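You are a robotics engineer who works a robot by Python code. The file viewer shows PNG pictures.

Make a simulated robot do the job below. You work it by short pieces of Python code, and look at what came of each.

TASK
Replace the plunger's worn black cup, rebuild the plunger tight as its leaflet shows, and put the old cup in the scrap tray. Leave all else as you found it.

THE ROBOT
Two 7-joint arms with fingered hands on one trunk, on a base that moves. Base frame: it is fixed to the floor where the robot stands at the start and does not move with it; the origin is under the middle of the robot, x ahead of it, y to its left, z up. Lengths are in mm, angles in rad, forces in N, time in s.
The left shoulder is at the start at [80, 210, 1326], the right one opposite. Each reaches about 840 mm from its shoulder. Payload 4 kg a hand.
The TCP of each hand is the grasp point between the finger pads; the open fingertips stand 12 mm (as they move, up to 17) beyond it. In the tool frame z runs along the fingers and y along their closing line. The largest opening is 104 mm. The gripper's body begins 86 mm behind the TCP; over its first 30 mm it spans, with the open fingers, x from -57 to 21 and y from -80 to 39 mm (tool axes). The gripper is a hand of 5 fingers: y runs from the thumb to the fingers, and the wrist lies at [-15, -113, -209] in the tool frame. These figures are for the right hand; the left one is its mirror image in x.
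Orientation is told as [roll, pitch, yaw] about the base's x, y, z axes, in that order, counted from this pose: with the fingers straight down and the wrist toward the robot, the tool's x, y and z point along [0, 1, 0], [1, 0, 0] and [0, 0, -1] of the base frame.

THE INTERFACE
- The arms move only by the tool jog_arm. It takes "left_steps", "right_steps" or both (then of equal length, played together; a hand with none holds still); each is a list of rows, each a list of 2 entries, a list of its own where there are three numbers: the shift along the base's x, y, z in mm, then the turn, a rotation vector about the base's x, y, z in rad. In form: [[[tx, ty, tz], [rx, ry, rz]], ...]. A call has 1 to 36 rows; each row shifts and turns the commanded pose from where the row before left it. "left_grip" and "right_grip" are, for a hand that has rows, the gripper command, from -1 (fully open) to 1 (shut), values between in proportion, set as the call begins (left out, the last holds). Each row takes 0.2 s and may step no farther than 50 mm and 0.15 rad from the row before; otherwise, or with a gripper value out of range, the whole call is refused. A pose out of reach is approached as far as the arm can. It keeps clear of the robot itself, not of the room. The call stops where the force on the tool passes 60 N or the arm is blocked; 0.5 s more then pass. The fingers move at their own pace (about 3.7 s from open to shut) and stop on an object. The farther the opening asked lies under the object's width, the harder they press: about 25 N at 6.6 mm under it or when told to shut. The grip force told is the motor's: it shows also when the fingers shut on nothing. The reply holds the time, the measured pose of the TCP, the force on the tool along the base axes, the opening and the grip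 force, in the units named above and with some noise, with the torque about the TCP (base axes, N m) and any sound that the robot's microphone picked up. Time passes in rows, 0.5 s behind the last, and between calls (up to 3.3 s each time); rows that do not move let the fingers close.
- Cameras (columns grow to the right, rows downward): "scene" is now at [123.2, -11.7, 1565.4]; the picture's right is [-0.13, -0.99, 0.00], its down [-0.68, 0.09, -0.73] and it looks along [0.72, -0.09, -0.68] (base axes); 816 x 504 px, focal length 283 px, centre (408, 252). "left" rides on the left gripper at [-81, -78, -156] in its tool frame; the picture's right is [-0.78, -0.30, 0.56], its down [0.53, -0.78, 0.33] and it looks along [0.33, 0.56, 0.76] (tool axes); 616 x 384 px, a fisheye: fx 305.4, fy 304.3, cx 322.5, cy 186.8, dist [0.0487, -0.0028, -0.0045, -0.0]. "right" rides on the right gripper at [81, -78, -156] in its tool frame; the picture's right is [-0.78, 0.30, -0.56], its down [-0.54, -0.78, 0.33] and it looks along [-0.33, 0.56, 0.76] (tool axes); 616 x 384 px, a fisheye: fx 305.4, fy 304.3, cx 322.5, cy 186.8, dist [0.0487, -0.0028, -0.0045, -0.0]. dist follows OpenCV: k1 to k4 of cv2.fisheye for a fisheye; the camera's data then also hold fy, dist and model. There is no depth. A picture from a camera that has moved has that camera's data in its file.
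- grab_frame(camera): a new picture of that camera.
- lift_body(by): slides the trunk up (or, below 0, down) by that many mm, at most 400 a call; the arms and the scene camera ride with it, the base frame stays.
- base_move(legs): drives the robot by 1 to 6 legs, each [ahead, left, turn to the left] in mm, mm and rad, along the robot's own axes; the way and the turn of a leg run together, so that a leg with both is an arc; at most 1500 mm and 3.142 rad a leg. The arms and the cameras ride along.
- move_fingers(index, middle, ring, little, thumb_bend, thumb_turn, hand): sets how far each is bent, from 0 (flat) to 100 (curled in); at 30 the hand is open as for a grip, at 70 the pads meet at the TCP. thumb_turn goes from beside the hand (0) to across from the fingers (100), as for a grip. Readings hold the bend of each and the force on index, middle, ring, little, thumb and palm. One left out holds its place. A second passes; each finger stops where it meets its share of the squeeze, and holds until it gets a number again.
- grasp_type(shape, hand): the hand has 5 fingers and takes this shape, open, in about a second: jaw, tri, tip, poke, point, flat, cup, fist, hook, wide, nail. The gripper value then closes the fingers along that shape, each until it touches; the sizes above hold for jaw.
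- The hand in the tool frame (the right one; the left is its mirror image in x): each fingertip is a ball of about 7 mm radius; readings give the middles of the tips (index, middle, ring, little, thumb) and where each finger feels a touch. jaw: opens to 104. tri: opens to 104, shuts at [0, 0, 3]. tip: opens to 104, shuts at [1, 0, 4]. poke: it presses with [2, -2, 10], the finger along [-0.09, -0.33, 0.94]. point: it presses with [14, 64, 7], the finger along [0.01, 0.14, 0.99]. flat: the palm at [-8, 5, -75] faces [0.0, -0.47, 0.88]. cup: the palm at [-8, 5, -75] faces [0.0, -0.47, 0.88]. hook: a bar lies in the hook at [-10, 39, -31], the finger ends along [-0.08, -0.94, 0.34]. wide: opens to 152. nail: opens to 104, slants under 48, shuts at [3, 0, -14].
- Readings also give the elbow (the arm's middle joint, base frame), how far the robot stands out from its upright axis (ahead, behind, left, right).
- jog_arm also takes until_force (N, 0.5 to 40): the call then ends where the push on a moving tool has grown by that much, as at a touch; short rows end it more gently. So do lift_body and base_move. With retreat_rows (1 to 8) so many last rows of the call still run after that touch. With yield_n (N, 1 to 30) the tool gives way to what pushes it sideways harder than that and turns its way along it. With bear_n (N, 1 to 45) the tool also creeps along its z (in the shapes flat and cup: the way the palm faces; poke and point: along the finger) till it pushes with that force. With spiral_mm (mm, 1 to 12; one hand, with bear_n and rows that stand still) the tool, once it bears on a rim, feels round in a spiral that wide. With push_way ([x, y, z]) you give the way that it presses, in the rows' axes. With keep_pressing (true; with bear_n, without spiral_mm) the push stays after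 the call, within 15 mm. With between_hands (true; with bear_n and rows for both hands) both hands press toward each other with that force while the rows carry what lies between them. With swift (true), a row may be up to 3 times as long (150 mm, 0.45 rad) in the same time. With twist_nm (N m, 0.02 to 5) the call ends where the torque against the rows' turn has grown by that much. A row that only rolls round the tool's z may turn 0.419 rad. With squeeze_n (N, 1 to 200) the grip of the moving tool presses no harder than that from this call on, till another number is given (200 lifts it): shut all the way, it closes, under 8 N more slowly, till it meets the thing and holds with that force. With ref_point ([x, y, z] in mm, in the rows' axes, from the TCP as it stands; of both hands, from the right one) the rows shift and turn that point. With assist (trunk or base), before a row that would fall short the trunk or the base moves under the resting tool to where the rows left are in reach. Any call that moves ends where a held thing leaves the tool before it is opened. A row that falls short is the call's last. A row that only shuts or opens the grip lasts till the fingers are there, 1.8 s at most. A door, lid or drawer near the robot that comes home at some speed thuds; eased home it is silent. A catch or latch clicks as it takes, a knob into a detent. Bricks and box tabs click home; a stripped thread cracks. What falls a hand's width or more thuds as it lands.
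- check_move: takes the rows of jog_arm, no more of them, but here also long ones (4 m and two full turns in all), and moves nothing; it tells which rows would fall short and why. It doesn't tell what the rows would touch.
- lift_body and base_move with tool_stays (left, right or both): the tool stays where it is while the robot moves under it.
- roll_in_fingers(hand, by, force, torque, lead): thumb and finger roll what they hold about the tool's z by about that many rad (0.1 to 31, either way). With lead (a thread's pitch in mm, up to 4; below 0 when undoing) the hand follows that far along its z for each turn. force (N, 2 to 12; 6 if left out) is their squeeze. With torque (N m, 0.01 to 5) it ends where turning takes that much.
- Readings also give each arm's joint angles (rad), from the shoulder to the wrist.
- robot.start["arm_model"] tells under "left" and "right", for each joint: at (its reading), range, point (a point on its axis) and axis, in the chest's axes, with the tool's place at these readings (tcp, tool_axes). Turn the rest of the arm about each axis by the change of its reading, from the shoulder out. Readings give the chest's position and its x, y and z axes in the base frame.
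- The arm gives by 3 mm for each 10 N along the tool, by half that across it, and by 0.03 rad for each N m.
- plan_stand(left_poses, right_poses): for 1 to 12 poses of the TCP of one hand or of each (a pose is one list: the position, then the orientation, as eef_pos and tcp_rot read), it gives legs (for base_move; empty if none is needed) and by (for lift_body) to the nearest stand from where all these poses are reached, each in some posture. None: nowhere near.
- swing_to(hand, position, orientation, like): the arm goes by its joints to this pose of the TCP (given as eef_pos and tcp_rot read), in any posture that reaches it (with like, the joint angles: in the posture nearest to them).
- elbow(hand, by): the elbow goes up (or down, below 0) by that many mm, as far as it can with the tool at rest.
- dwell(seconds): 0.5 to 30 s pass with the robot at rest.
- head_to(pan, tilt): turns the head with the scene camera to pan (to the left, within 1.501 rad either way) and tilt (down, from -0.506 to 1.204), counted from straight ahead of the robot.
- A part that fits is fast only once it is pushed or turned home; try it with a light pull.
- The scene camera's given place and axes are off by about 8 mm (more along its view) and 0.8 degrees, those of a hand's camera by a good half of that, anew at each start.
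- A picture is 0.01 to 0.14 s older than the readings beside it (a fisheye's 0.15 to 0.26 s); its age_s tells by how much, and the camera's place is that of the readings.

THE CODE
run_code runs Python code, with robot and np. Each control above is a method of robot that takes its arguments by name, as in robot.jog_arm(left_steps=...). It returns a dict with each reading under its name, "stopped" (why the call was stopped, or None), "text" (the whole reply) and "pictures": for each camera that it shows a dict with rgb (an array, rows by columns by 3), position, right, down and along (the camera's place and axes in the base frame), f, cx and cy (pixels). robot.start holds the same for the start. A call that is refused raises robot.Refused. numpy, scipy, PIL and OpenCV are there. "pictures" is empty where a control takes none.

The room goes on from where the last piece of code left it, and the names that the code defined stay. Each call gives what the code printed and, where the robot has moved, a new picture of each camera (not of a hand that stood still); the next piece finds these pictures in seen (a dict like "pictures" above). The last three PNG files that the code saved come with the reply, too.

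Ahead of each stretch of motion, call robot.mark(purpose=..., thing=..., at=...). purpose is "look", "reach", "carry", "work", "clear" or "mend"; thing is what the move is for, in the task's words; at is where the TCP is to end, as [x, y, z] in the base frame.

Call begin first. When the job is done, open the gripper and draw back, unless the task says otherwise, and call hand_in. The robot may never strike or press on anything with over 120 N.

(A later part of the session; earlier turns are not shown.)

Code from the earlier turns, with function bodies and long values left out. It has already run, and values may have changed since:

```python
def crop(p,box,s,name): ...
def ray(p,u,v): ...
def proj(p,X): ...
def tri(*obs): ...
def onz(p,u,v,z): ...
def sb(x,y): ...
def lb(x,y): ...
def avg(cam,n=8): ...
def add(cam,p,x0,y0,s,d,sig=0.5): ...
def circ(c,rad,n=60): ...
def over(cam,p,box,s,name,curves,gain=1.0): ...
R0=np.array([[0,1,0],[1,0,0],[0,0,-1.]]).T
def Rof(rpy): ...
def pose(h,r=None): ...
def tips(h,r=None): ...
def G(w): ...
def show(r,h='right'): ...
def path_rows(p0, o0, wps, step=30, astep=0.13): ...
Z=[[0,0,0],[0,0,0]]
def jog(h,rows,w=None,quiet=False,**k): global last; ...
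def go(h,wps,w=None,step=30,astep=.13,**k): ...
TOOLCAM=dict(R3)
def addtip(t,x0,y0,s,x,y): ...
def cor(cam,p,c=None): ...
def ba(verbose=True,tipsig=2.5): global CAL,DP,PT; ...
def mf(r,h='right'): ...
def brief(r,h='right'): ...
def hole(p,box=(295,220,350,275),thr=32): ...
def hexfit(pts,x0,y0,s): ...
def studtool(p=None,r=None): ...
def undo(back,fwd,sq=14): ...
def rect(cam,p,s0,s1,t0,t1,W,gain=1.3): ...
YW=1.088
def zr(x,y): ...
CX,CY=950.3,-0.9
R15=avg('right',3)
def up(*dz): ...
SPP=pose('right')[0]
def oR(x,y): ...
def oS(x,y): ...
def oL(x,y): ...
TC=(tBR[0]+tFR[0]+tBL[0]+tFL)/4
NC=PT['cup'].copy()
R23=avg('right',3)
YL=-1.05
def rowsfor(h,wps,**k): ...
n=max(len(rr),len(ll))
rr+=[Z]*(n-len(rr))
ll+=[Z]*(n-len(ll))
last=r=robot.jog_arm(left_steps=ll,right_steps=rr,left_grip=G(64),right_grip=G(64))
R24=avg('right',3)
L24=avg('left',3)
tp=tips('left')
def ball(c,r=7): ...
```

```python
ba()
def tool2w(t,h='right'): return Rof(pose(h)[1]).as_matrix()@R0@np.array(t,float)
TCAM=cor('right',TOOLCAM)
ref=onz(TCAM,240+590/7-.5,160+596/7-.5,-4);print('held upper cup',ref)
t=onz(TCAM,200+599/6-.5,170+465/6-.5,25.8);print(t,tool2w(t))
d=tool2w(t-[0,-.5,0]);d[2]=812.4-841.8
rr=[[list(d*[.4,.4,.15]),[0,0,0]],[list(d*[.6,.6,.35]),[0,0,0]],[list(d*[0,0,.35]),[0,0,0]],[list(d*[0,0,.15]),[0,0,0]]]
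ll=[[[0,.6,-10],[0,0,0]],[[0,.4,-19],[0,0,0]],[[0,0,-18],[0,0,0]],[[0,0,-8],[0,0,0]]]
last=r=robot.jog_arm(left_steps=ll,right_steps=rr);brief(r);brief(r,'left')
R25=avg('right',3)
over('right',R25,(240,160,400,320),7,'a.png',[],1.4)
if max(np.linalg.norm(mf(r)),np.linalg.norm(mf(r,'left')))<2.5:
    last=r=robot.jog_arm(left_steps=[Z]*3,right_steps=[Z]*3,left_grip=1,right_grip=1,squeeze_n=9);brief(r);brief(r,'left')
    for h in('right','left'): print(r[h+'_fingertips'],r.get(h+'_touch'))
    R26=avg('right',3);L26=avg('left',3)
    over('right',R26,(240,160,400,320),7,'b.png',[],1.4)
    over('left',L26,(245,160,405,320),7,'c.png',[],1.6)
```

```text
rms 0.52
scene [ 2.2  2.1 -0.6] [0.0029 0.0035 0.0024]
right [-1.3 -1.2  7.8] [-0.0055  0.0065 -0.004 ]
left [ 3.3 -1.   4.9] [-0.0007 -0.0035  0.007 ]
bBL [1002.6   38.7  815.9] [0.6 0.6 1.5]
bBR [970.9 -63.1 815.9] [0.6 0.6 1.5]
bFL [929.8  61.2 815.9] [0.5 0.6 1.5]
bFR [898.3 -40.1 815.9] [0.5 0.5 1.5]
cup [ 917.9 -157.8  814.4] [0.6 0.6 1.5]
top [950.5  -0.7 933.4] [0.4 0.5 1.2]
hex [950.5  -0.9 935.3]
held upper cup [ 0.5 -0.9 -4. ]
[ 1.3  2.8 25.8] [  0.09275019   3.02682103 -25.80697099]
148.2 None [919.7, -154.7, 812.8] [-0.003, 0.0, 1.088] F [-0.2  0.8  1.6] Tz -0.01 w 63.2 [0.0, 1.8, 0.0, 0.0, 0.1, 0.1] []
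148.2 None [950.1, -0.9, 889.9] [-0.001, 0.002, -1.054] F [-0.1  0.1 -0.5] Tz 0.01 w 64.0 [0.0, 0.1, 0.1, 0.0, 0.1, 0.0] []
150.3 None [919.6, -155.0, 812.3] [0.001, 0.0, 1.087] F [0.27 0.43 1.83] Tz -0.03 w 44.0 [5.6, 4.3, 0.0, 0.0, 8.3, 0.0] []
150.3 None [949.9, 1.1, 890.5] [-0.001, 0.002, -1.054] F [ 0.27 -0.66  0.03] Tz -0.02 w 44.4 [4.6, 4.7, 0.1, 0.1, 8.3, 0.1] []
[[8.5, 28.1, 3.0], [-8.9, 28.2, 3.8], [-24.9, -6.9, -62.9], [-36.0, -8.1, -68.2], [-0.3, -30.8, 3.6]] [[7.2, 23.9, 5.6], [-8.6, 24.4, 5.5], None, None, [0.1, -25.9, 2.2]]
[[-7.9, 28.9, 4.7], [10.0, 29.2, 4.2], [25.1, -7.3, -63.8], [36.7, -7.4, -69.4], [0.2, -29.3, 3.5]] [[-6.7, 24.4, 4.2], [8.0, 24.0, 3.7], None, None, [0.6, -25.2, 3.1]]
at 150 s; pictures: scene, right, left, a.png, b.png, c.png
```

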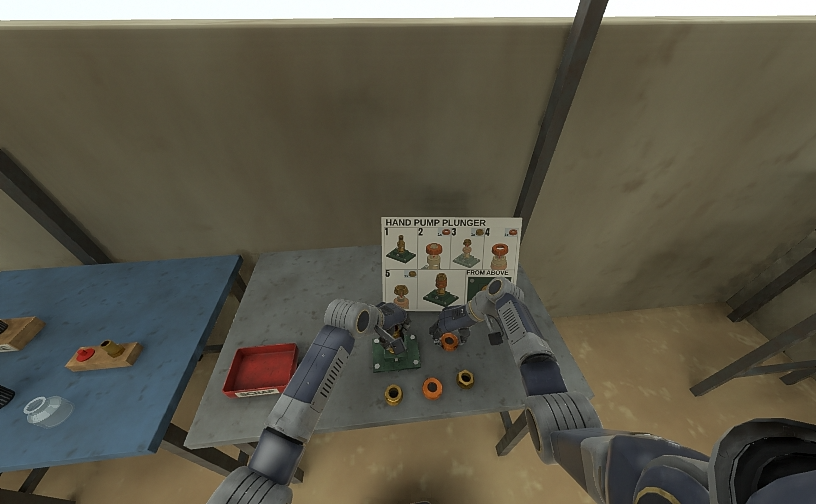

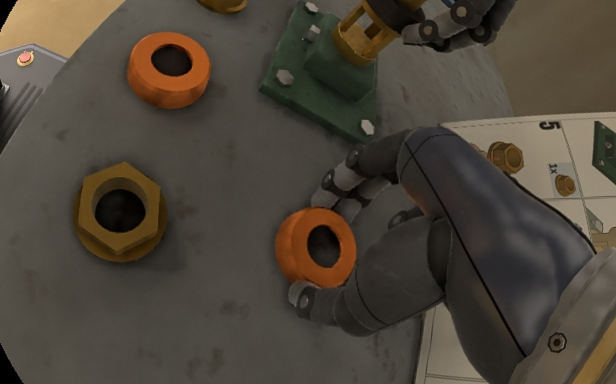

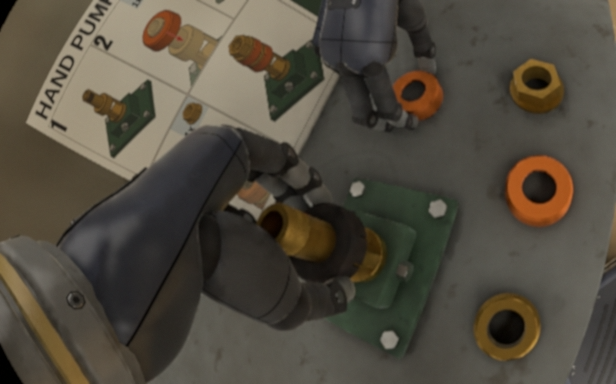

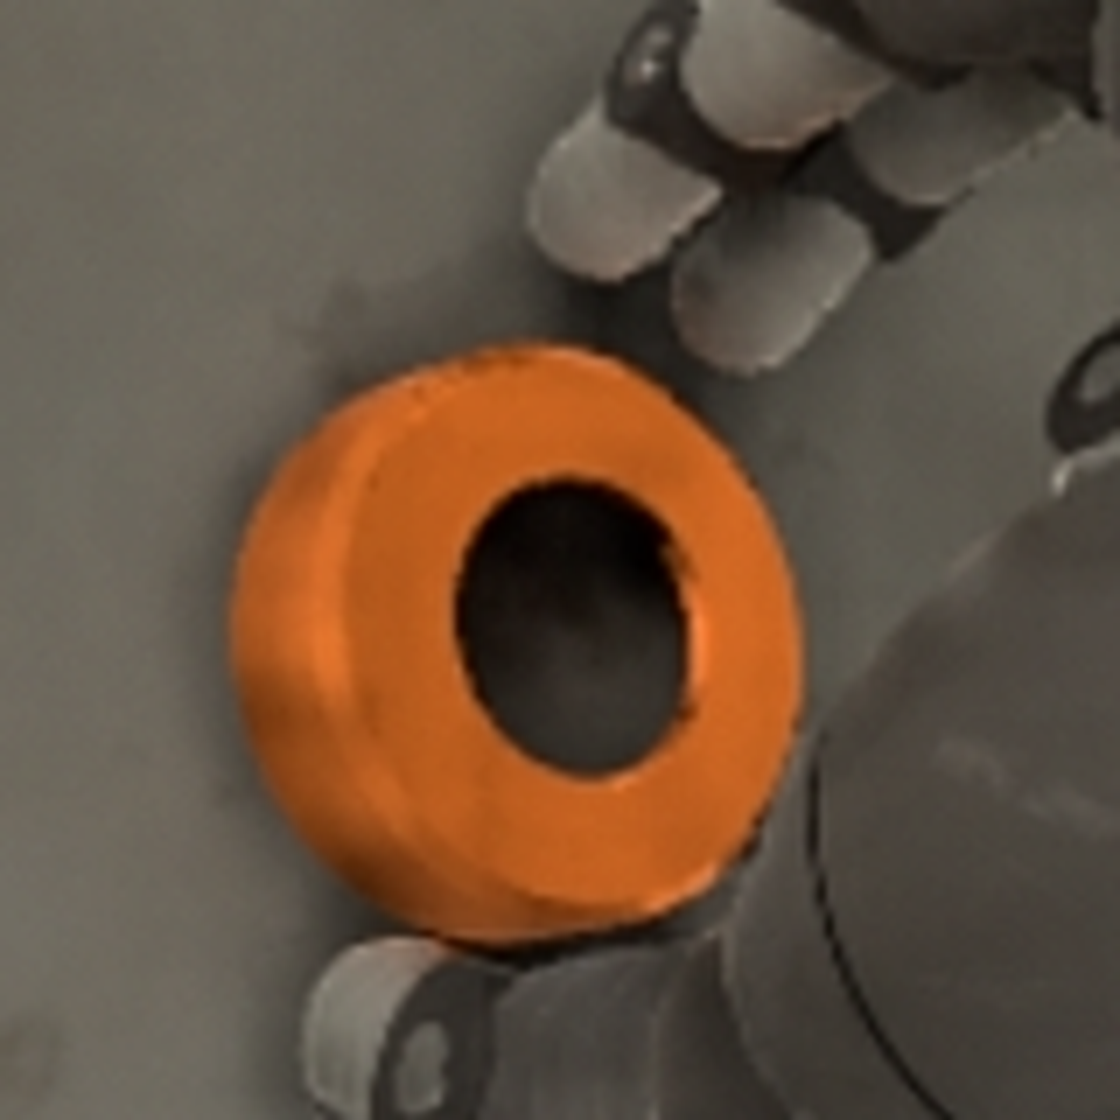

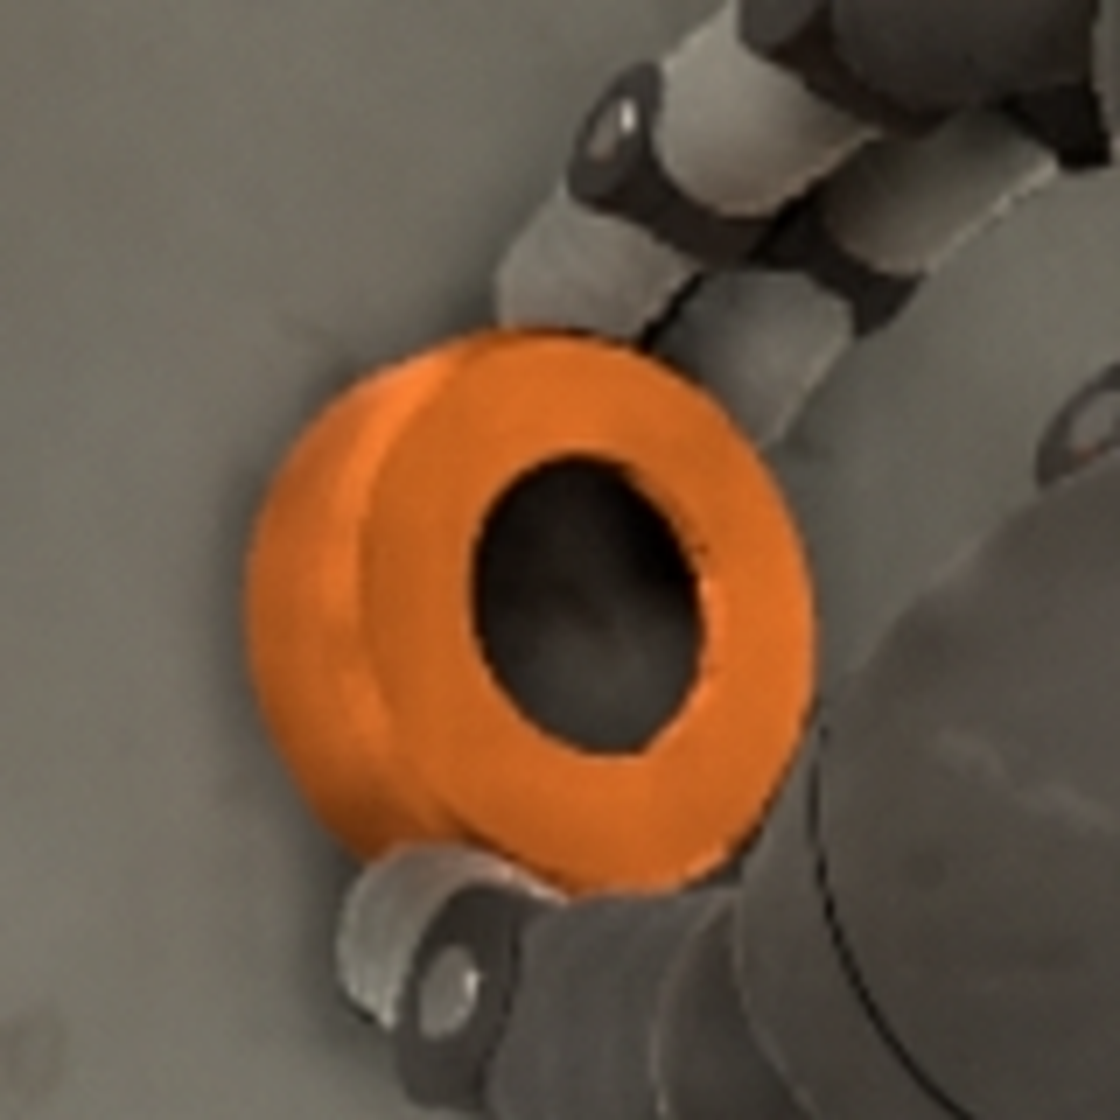

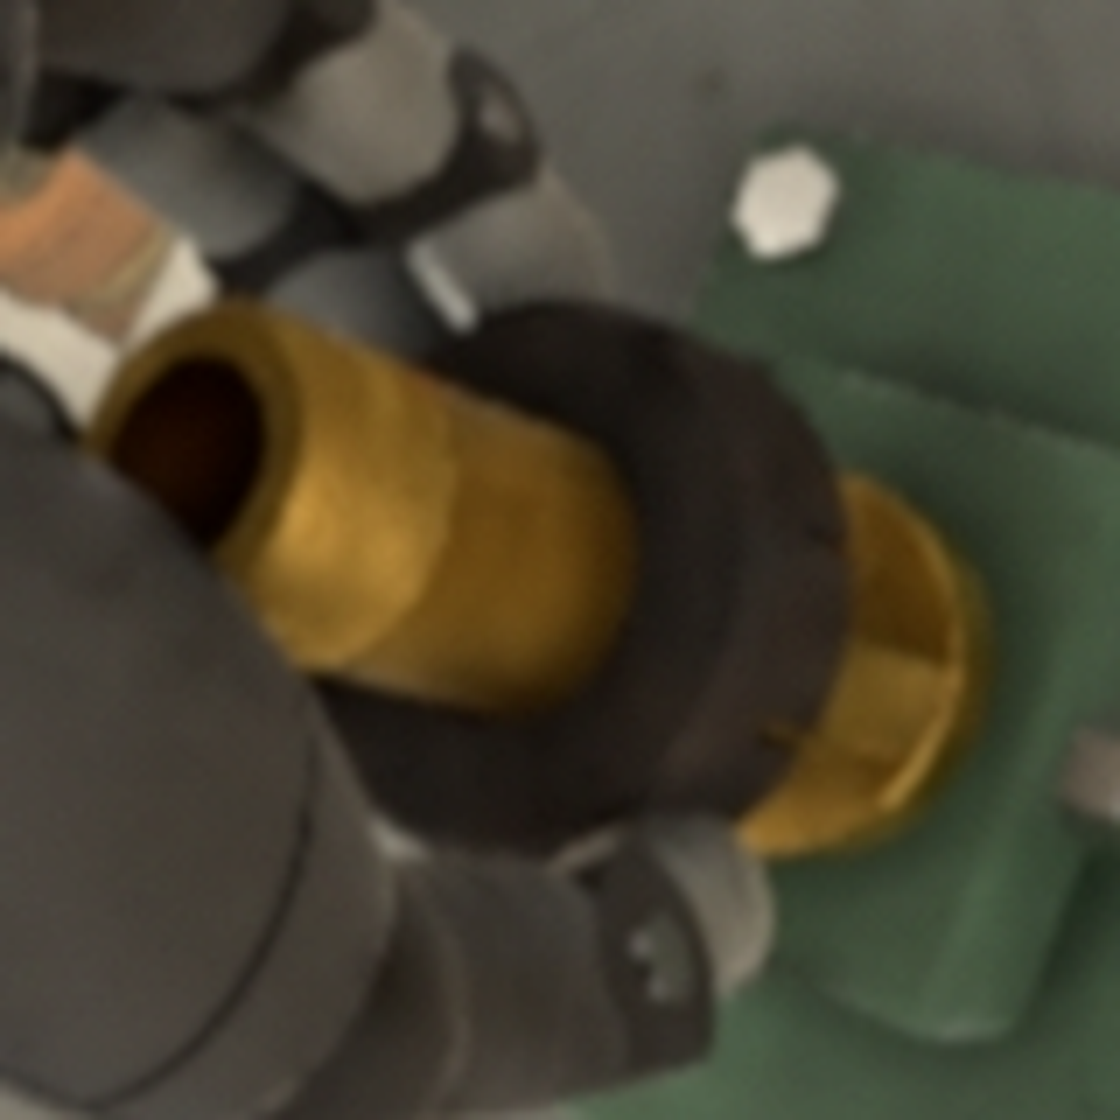

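```python
robot.mark(purpose='work',thing="worn black cup",at=[CX,CY,957])
r=jog('left',up(1.5,2,3,*[5]*12),until_force=7,quiet=True);brief(r,'left');print(r['left_fingertips'],r.get('left_touch'))
```

```text
153.6 None [949.2, 0.2, 956.9] [-0.001, 0.0, -1.054] F [-0.7  1.2 -0.7] Tz 0.01 w 43.9 [4.0, 4.6, 0.0, 0.0, 8.8, 0.1] []
[[-9.0, 28.9, 3.0], [10.0, 29.2, 4.2], [25.1, -5.0, -66.6], [37.4, -5.9, -70.5], [0.2, -29.3, 3.5]] [[-7.4, 24.1, 4.0], [7.3, 24.3, 3.4], None, None, [-0.4, -24.9, 2.9]]
at 154 s; pictures: scene, left
```

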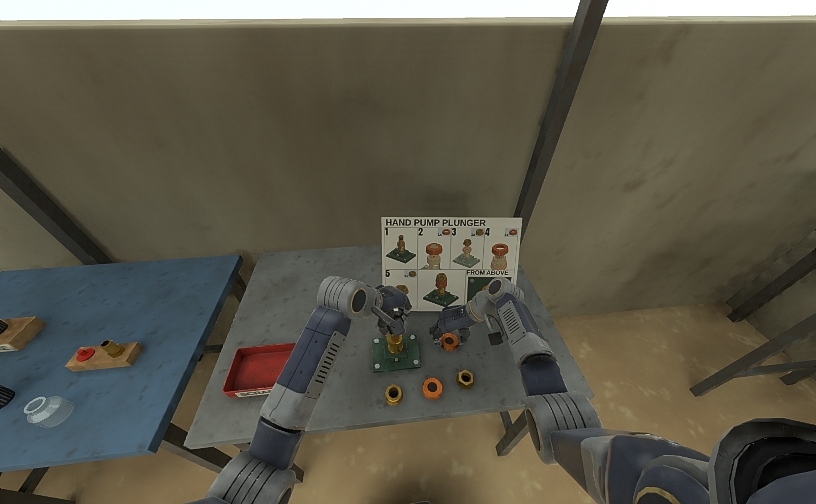

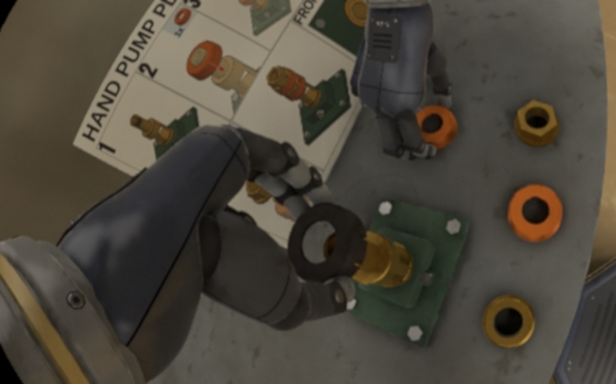

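```python
pr=pose('right')[0]
ll=rowsfor('left',[([958,40,962],YL),([1015,260,925],-1.25),([TC[0],TC[1]-6,880],-1.3),([TC[0],TC[1]-3,828],-1.3)])
rr=rowsfor('right',[(pr+[0,0,50],YW),([928,-115,955],YW),([CX-2,CY-8,968],YW),([CX,CY,948],YW)],step=24)
n=max(len(ll),len(rr)+2);rr=[Z]*(n-len(rr))+rr;ll+=[Z]*(n-len(ll));print(n)
t=robot.check_move(left_steps=ll+up(-15),right_steps=rr+up(-55))['text'];print(t)
if 'every row' in t:
    robot.mark(purpose='carry',thing="worn black cup to the scrap tray",at=[TC[0],TC[1]-3,816])
    last=r=robot.jog_arm(left_steps=ll,right_steps=rr);brief(r);brief(r,'left')
    if not r['stopped']:
        r=jog('left',up(-2,-2,*[-1.3]*10),until_force=2,quiet=True);brief(r,'left')
```

```text
15
every row is in reach
left fingertips at the last pose, as now bent (base frame): [[1035.0, 308.0, 809.0], [1053.0, 313.0, 809.0], [1059.0, 349.0, 879.0], [1070.0, 354.0, 884.0], [1028.0, 367.0, 810.0]]
right fingertips at the last pose, as now bent (base frame): [[954.0, 28.0, 888.0], [970.0, 19.0, 888.0], [969.0, -16.0, 958.0], [979.0, -23.0, 962.0], [934.0, -29.0, 889.0]]
157.8 None [950.7, -1.4, 947.0] [0.001, -0.002, 1.088] F [-0.1  0.8  0.7] Tz -0.01 w 42.3 [4.0, 3.4, 0.1, 0.0, 8.0, 0.1] []
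157.8 None [1036.0, 338.6, 828.1] [0.002, -0.002, -1.299] F [-0.2  0.6 -0.7] Tz -0.02 w 43.9 [4.1, 4.5, 0.1, 0.0, 8.6, 0.0] []
160.3 stopped in row 10 (left hand): the force on the tool changed by as much as was asked; the commanded pose now lies on the row's line, as far along as the tool got [1036.6, 339.4, 816.9] [0.002, -0.002, -1.299] F [ 0.1 -0.1 -0.1] Tz -0.01 w 44.1 [4.5, 4.9, 0.0, 0.1, 8.8, 0.1] []
at 160 s; pictures: scene, right, left
```

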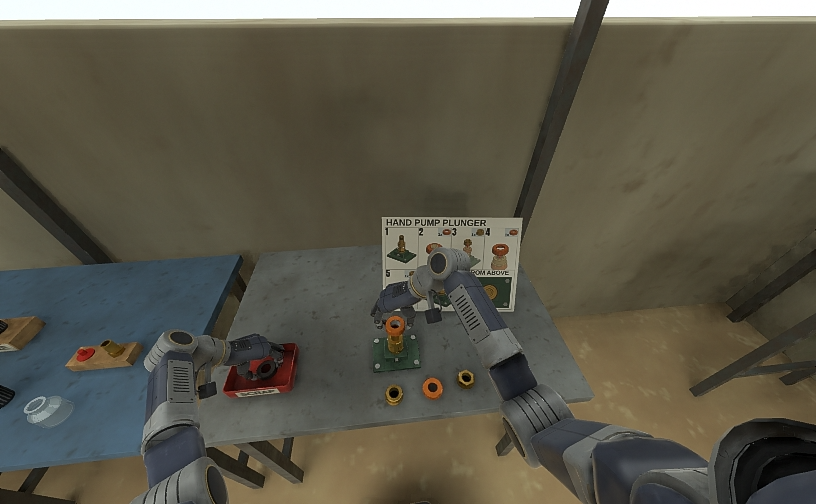

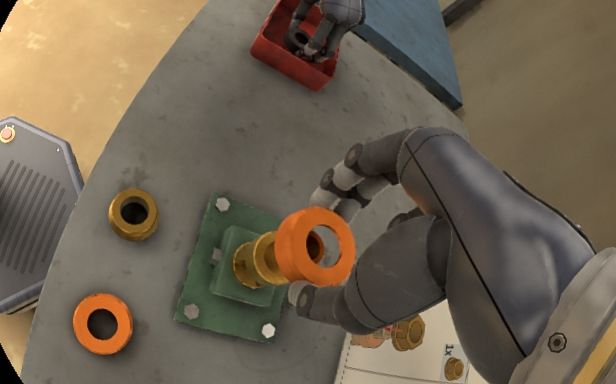

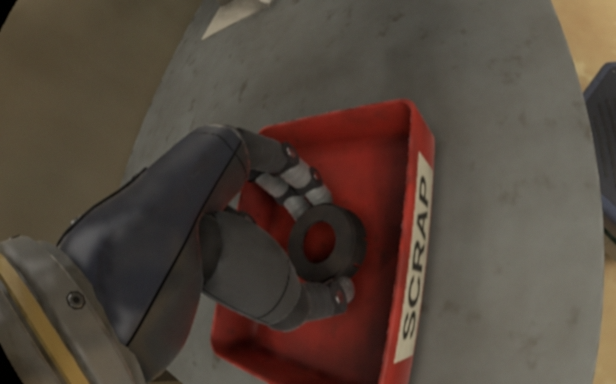

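```python
robot.mark(purpose='clear',thing="worn black cup",at=[1010,290,1020])
r=jog('left',[Z],w=60,quiet=True);brief(r,'left')
pl=pose('left')[0]
r=go('left',[(pl+[0,0,70],-1.3),([1010,290,1020],-1.3)],quiet=True);brief(r,'left');brief(r)
R27=avg('right',4)
def tcirc(x,y,z,rad): return circ([x,y,z],rad)
def overT(p,box,s,name,curves,gain=1.5):
    q=dict(TOOLCAM);q['rgb']=p['rgb'];over('right',q,box,s,name,curves,gain)
overT(R27,(220,190,370,305),8,'a.png',[tcirc(0.3,-1.0,-4,12.5),tcirc(0.3,-1.0,14,7.5),tcirc(0.3,-1.0,57,12)])
```

```text
161.8 None [1036.5, 339.4, 817.0] [0.002, -0.002, -1.299] F [0.01 0.23 0.11] Tz 0.06 w 59.9 [0.0, 0.1, 0.0, 0.0, 0.1, 0.0] []
164.1 None [1010.3, 288.3, 1017.5] [-0.004, 0.003, -1.297] F [ 0.2  1.  -0.5] Tz 0.04 w 59.9 [0.1, 0.0, 0.0, 0.1, 0.1, 0.0] []
164.1 None [950.6, -1.9, 947.4] [0.001, -0.002, 1.088] F [-0.2  0.  -0.7] Tz -0.03 w 41.6 [4.5, 3.8, 0.0, 0.0, 8.6, 0.1] []
at 164 s; pictures: scene, left, a.png
```

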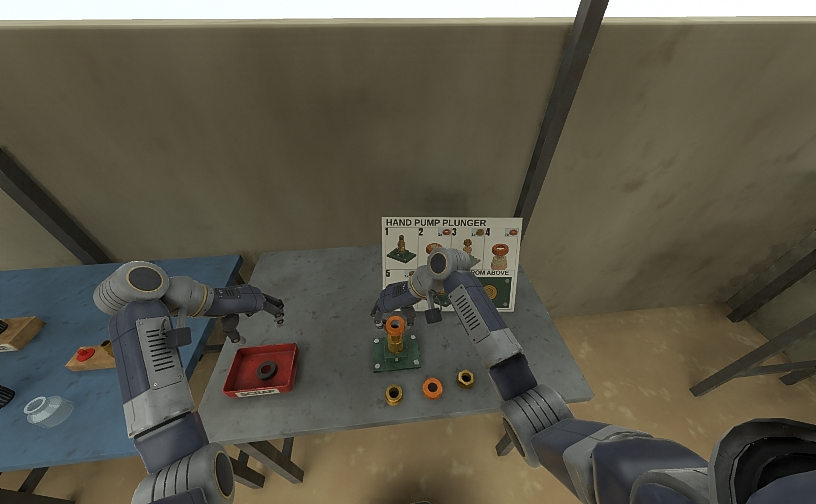

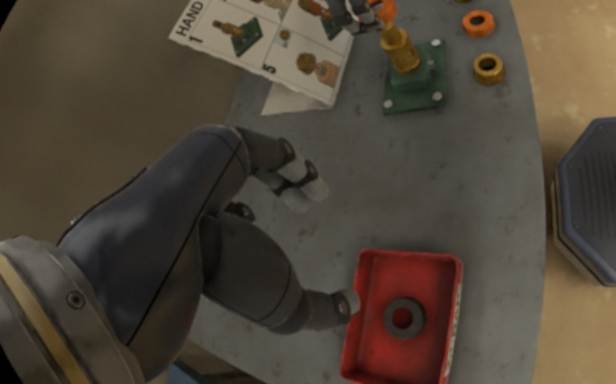

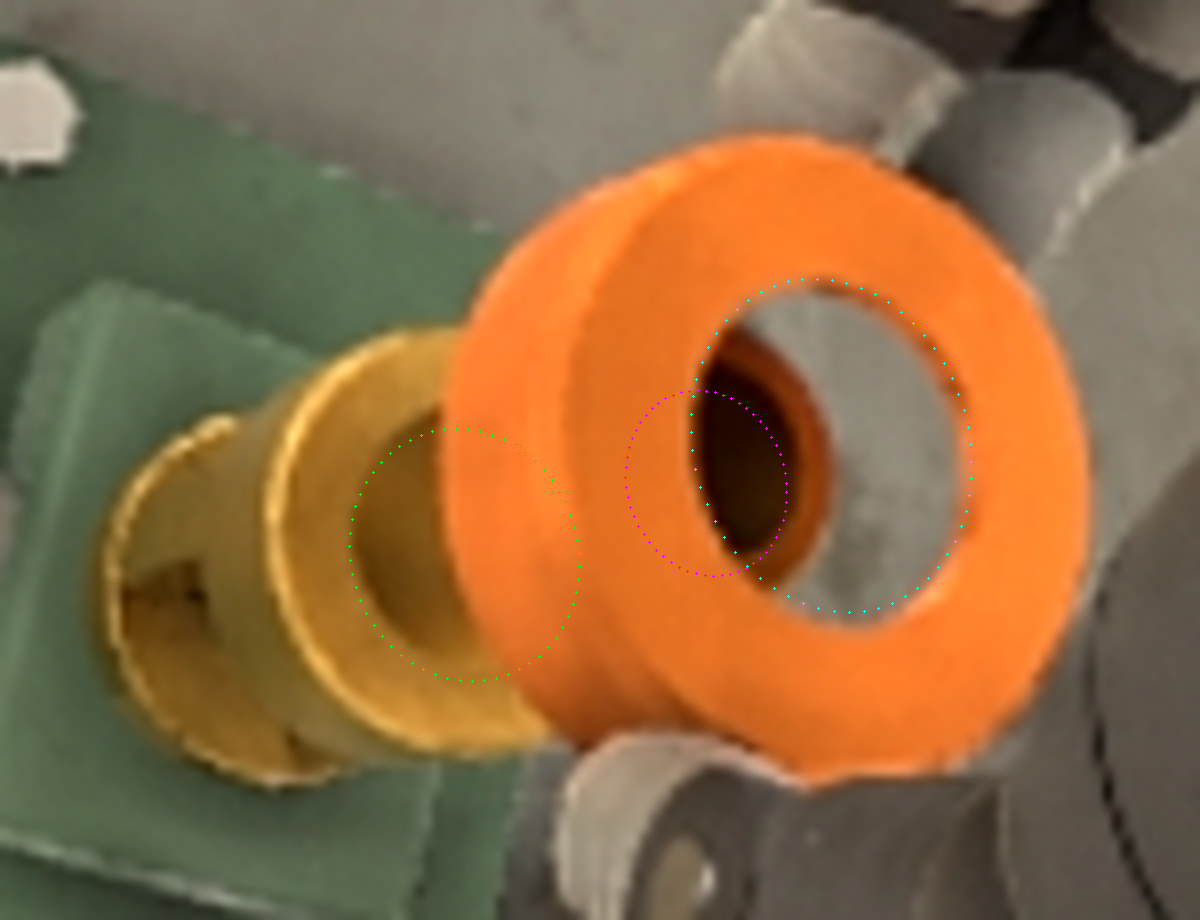

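```python
cu=onz(TCAM,220+831/8-.5,190+454/8-.5,-4);st=onz(TCAM,220+716/8-.5,190+457/8-.5,14);print(cu,st)
d=tool2w(st-cu);d[2]=-11;print(d)
robot.mark(purpose='carry',thing="new cup",at=[CX,CY,890])
r=jog('right',[[list(d*[.7,.7,.4]),[0,0,0]],[list(d*[.3,.3,.6]),[0,0,0]]],quiet=True);brief(r)
R28=avg('right',4)
overT(R28,(270,195,370,295),11,'a.png',[tcirc(cu[0],cu[1],-4,13),tcirc(cu[0],cu[1],3,7.8)])
```

```text
[ 0.4 -2.  -4. ] [ 0.4  1.3 14. ]
[  1.53281799   2.96304653 -11.        ]
164.9 None [950.7, 1.7, 936.4] [0.003, -0.001, 1.088] F [-0.6  0.3 -0.4] Tz 0.04 w 41.6 [4.8, 3.3, 0.0, 0.0, 8.3, 0.1] []
at 165 s; pictures: scene, right, a.png
```

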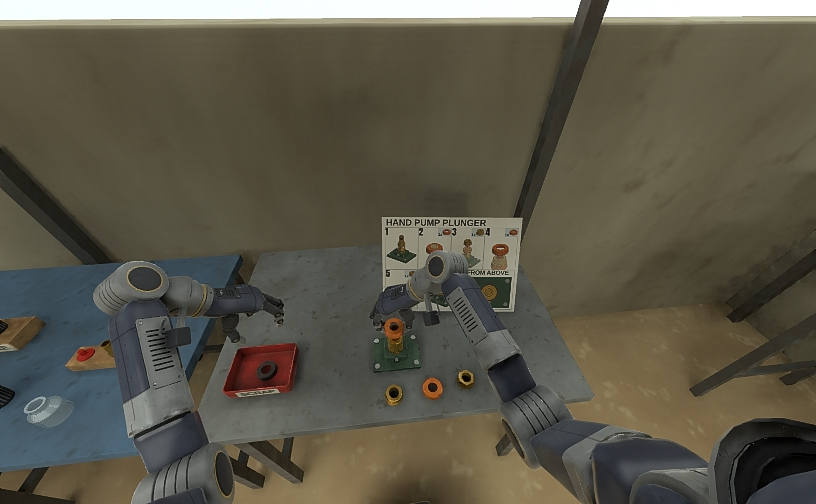

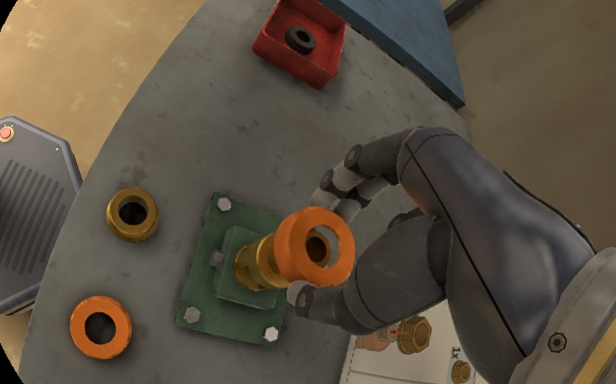

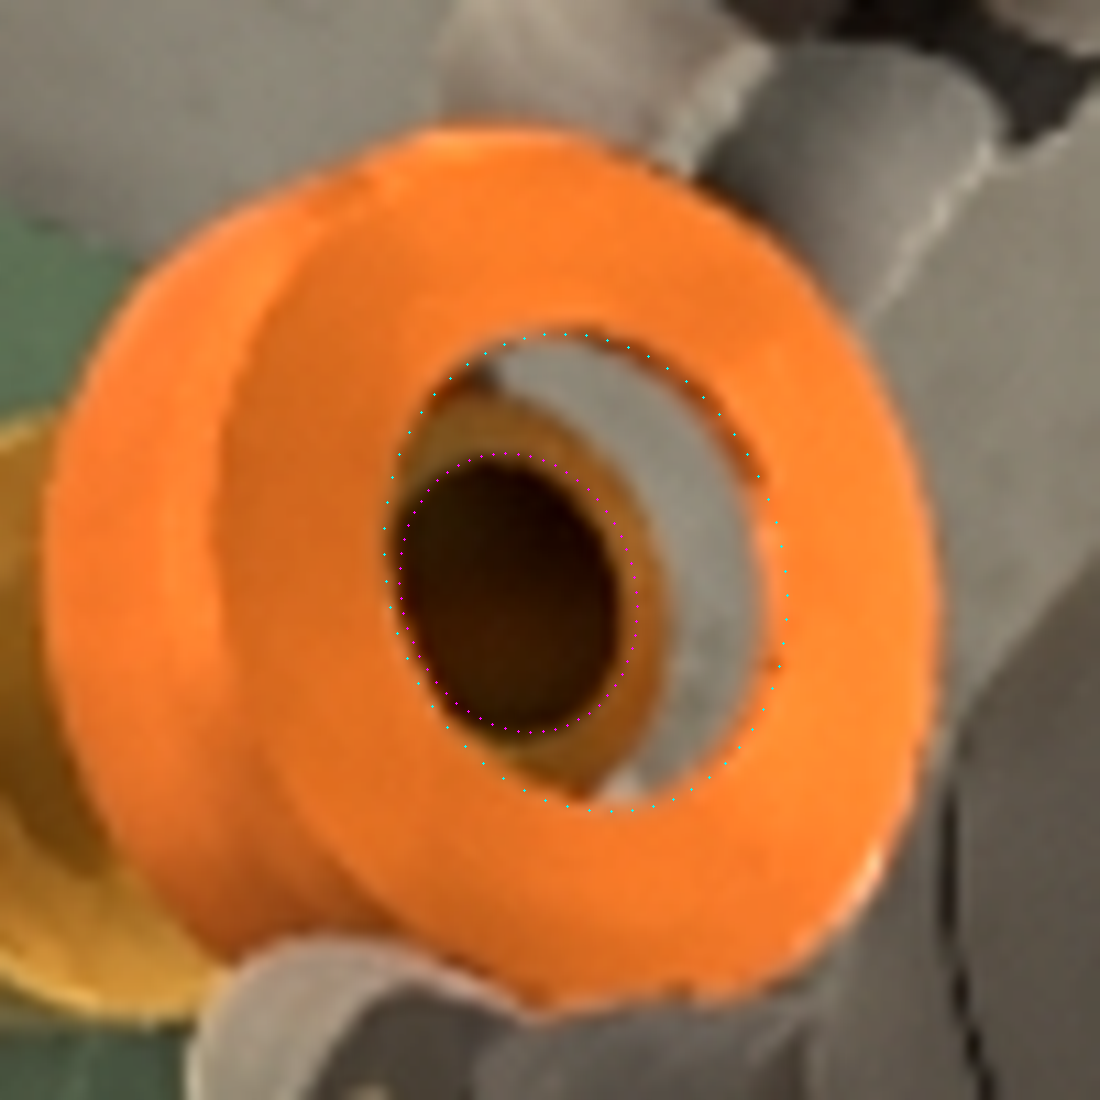

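```python
st=onz(TCAM,270+503/11-.5,195+603/11-.5,3);d=tool2w(st-cu)*.7;d[2]=-2;print(d)
r=jog('right',[[list(d),[0,0,0]]]+up(-2,-2,-2,-3,*[-5]*6,-2,*[-1.3]*7),until_force=4,quiet=True);brief(r)
R29=avg('right',4)
over('right',R29,(220,160,400,320),6,'a.png',[],1.4)
```

```text
[-0.89671183 -0.47284163 -2.        ]
166.5 stopped in row 5 (right hand): the force on the tool changed by as much as was asked; the commanded pose now lies on the row's line, as far along as the tool got [950.2, 1.7, 930.3] [0.002, -0.003, 1.087] F [-1.2 -0.6 -0.4] Tz -0.04 w 41.6 [4.4, 3.5, 0.0, 0.0, 8.9, 0.0] []
at 166 s; pictures: scene, right, a.png
```

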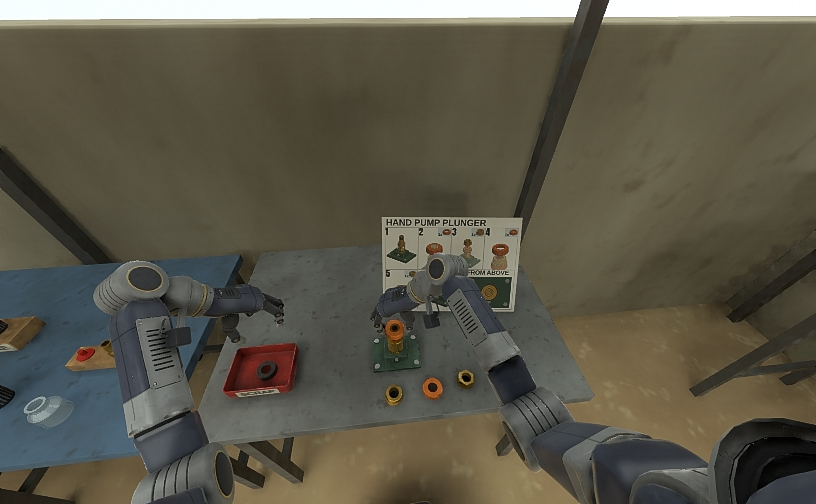

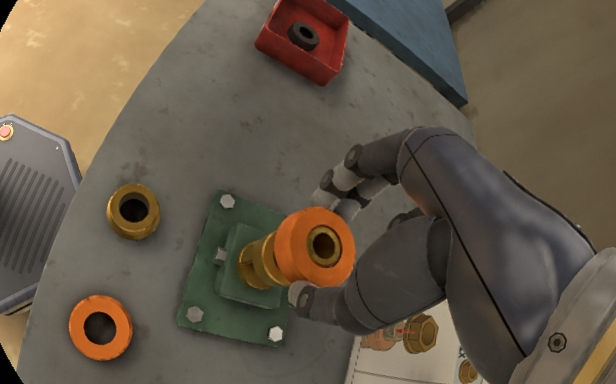

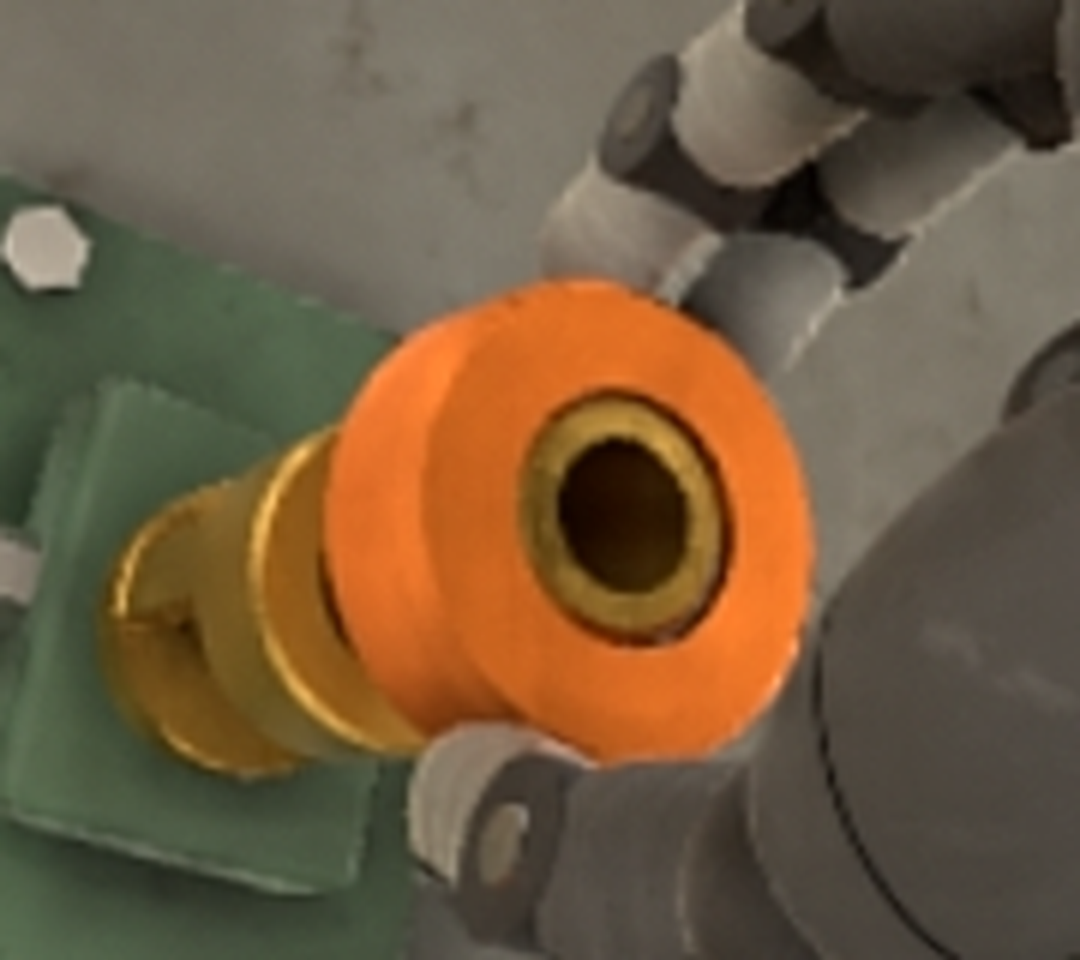

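```python
overT(R29,(295,215,355,280),16,'a.png',[tcirc(cu[0],cu[1],-4,13),tcirc(cu[0],cu[1],-3,7.8)])
overT(R15,(295,215,365,280),14,'b.png',[])
print(r['text'])
```

```text
time_s: 166.5
left_eef_pos: [1010.6, 288.4, 1017.5]
left_tcp_rot: [-0.004, 0.002, -1.297]
left_contact_force: [0.0, 0.4, -0.2]
left_torque: [0.0, -0.01, -0.02]
left_grip_width: 59.9
left_finger_force: 0.1
left_shape: tri
left_bend: [47.0, 47.0, 95.0, 96.0, 47.0, 99.0]
left_finger forces: [0.0, 0.0, 0.1, 0.0, 0.1, 0.0]
left_fingertips: [[-8.0, 36.7, 3.7], [8.6, 37.1, 4.2], [25.3, -7.2, -54.8], [36.2, -8.0, -61.2], [-0.8, -38.6, 2.5]]
left_joint angles: [0.429, 0.583, -0.038, 1.501, 0.696, -1.881, -1.127]
left_elbow: [741.6, 375.1, 1064.2]
right_eef_pos: [950.2, 1.7, 930.3]
right_tcp_rot: [0.002, -0.003, 1.087]
right_contact_force: [-1.2, -0.6, -0.4]
right_torque: [-0.03, -0.02, -0.04]
right_grip_width: 41.6
right_finger_force: 9.0
right_shape: tri
right_bend: [54.0, 54.0, 100.0, 100.0, 53.0, 100.0]
right_finger forces: [4.4, 3.5, 0.0, 0.0, 8.9, 0.0]
right_fingertips: [[9.0, 26.8, 3.8], [-8.9, 28.2, 3.8], [-24.7, -3.7, -65.6], [-36.5, -5.2, -69.9], [0.2, -30.3, 3.2]]
right_touch: [[6.9, 23.4, 4.9], [-7.1, 23.3, 4.1], -, -, [-0.3, -26.1, 4.3]]
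right_joint angles: [0.091, 0.586, -0.394, 1.215, 0.785, -1.44, -1.061]
right_elbow: [616.9, -112.3, 1063.1]
right joints allow a turn about the tool's z of: [3.665, -1.396]
trunk travel left (down, up): [-701.0, 139.0]
robot x, y, heading: [464.3, 175.1, -0.28]
stands out: [584.0, 270.0, 421.0, 291.0]
chest position: [463.9, 171.4, 1324.6]
chest axes: [[0.962, -0.2731, -0.0026], [0.2731, 0.962, -0.0004], [0.0027, -0.0003, 1.0]]
head pan, tilt: [-0.129, 0.75]
stopped in row 5 (right hand): the force on the tool changed by as much as was asked; the commanded pose now lies on the row's line, as far along as the tool got
at 166 s; pictures: a.png, b.png
```

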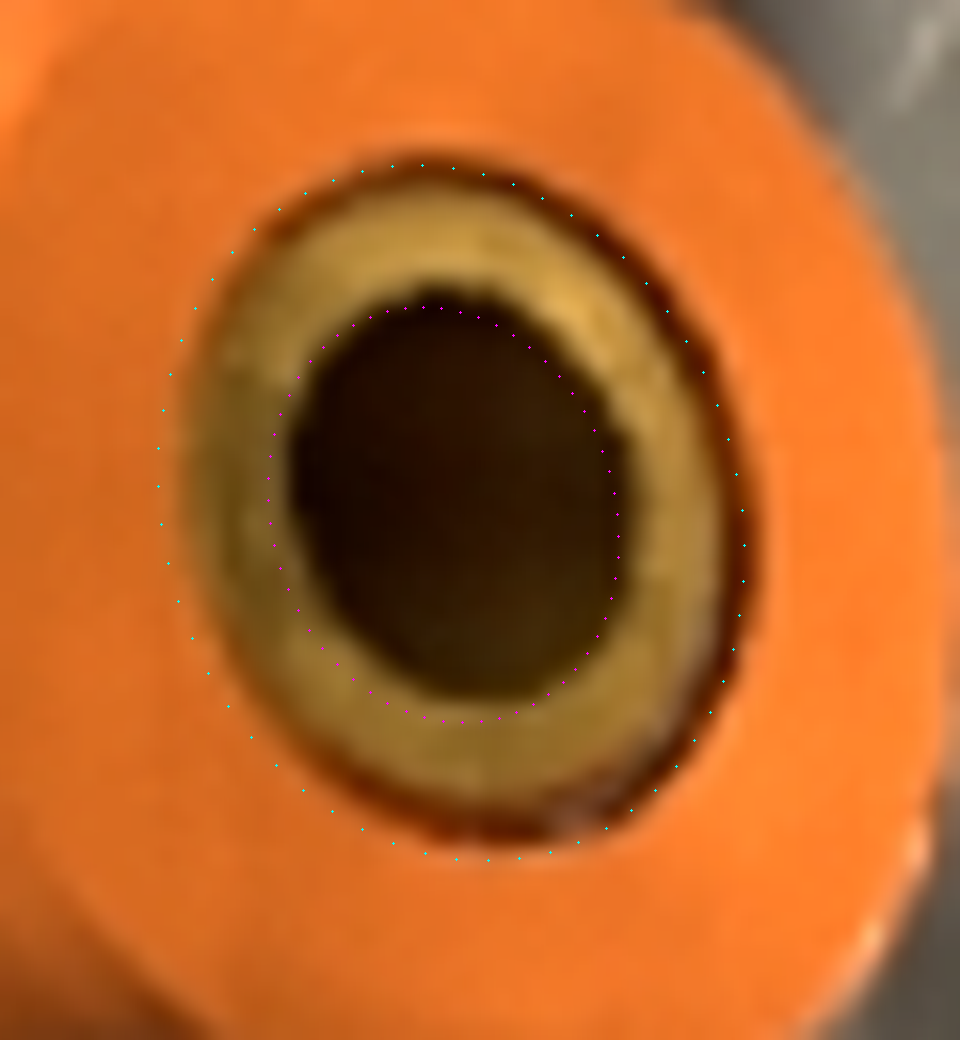

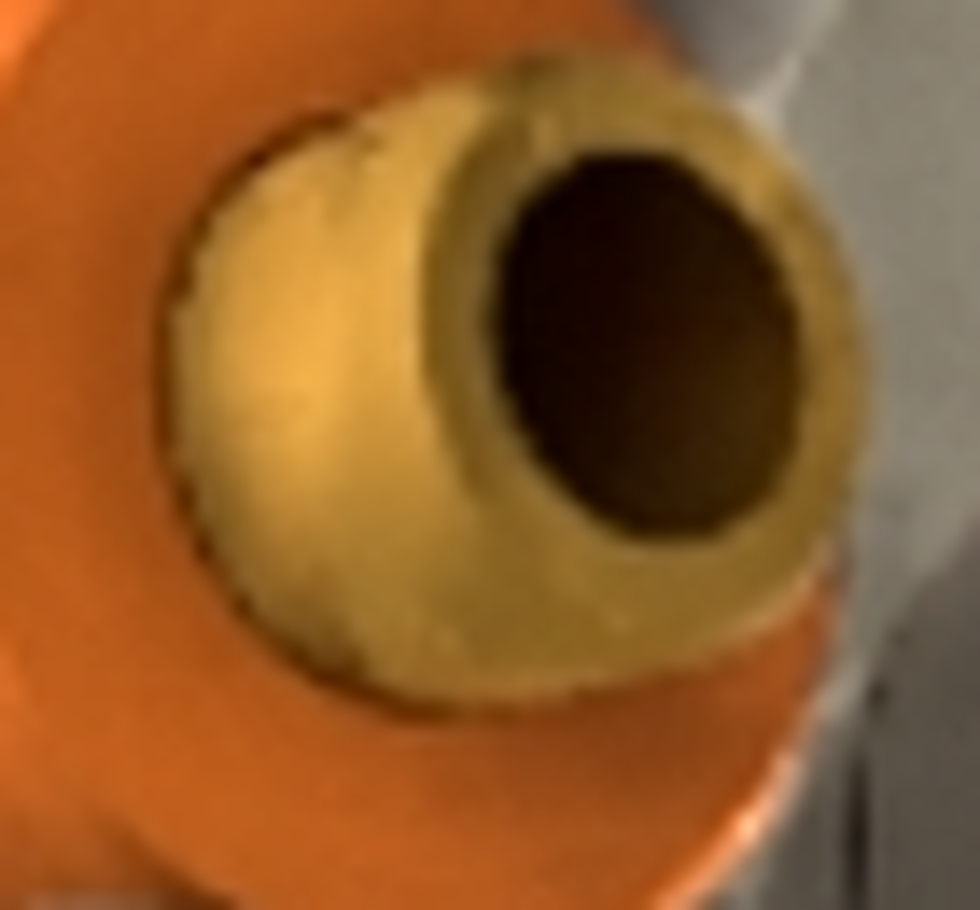

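```python
r=jog('right',[[[-.3,-.1,-1],[0,0,0]]]+up(-1,-2,-3,*[-5]*5,-3,*[-1.3]*7),until_force=6,quiet=True);brief(r)
R29=avg('right',4)
over('right',R29,(220,160,400,320),6,'a.png',[],1.4)
```

```text
170.7 stopped in row 17 (right hand): the force on the tool changed by as much as was asked; the commanded pose now lies on the row's line, as far along as the tool got [950.9, 1.4, 891.8] [0.001, -0.005, 1.087] F [ 1.  -0.2  1.2] Tz -0.01 w 41.9 [4.6, 4.0, 0.0, 0.0, 8.6, 0.0] []
at 171 s; pictures: scene, right, a.png
```

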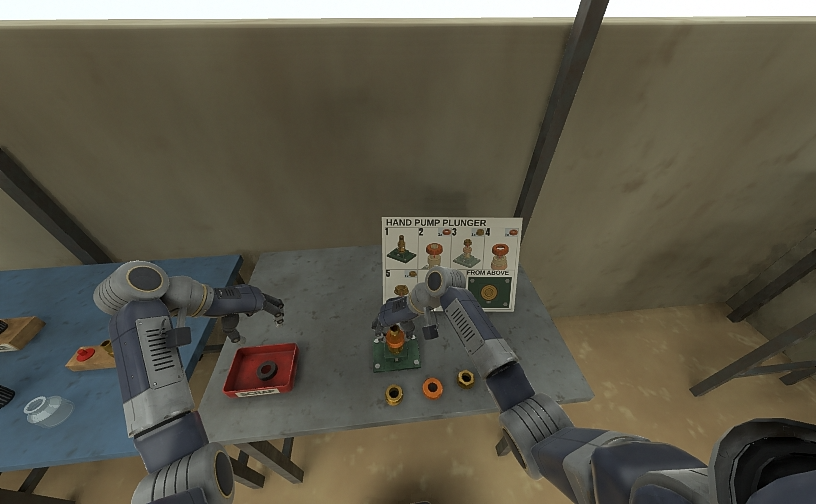

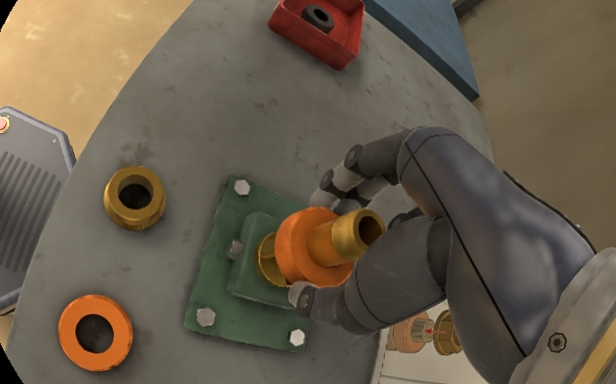

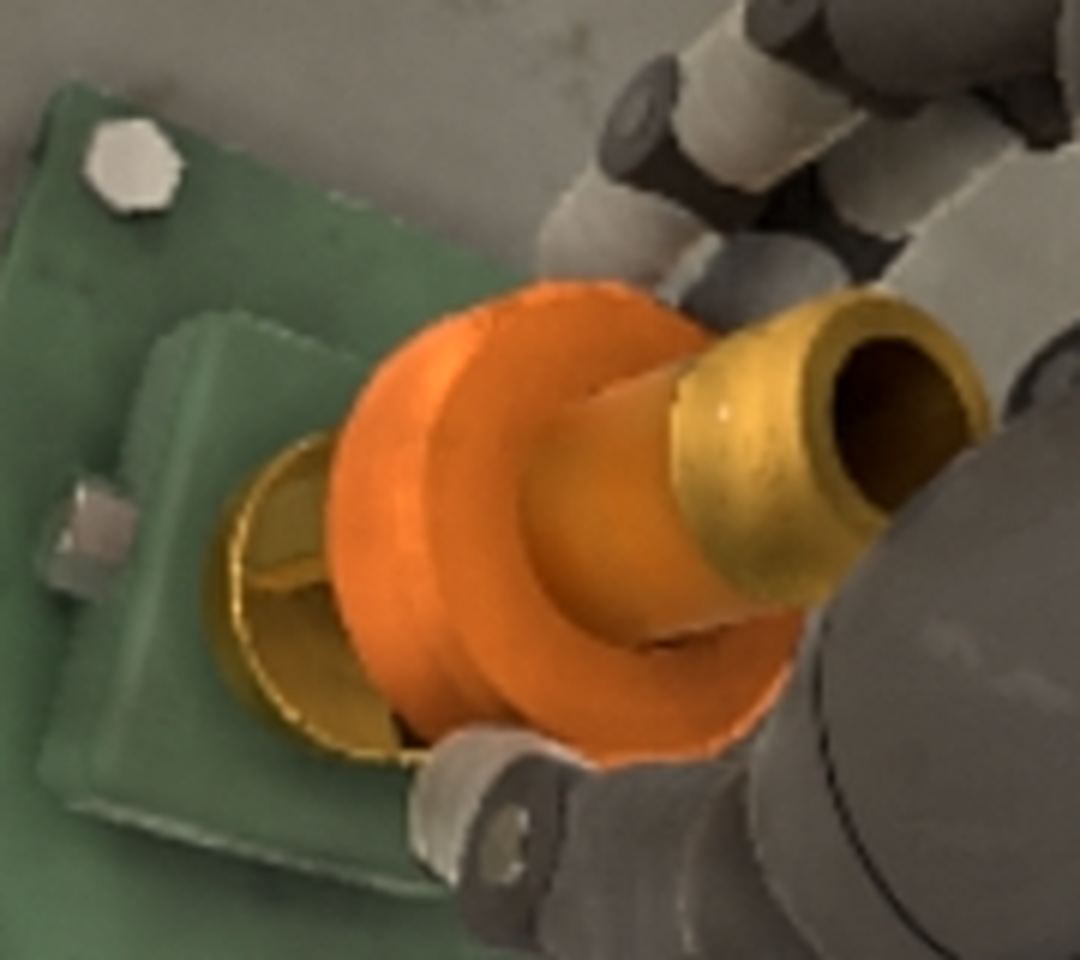

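```python
robot.mark(purpose='clear',thing="new cup",at=[CX,CY,892])
r=jog('right',[Z],w=59,quiet=True);brief(r)
robot.mark(purpose='reach',thing="brass spacer",at=list(SPP))
r=go('right',[([CX,CY+1,935],YW),([925,11,955],YW),([870,36,930],YW),([SPP[0],SPP[1],880],YW),([SPP[0],SPP[1],838],YW)],quiet=True);brief(r)
R30=avg('right',3)
overT(R23,(240,170,380,310),7,'a.png',[tcirc(0,0,-3.5,13),tcirc(0,0,17,23.6)])
overT(R30,(240,170,380,310),7,'b.png',[tcirc(0,0,17,13),tcirc(0,0,37.5,23.6)])
```

```text
172.2 None [950.8, 1.4, 891.3] [0.001, -0.005, 1.087] F [0.03 0.28 0.31] Tz 0.02 w 60.8 [0.0, 0.0, 0.0, 0.1, 0.0, 0.1] []
174.6 None [847.2, 44.7, 836.5] [0.002, -0.003, 1.087] F [ 0.2  0.  -1. ] Tz 0.0 w 60.3 [0.1, 0.0, 0.0, 0.0, 0.0, 0.0] []
at 175 s; pictures: scene, right, a.png, b.png
```

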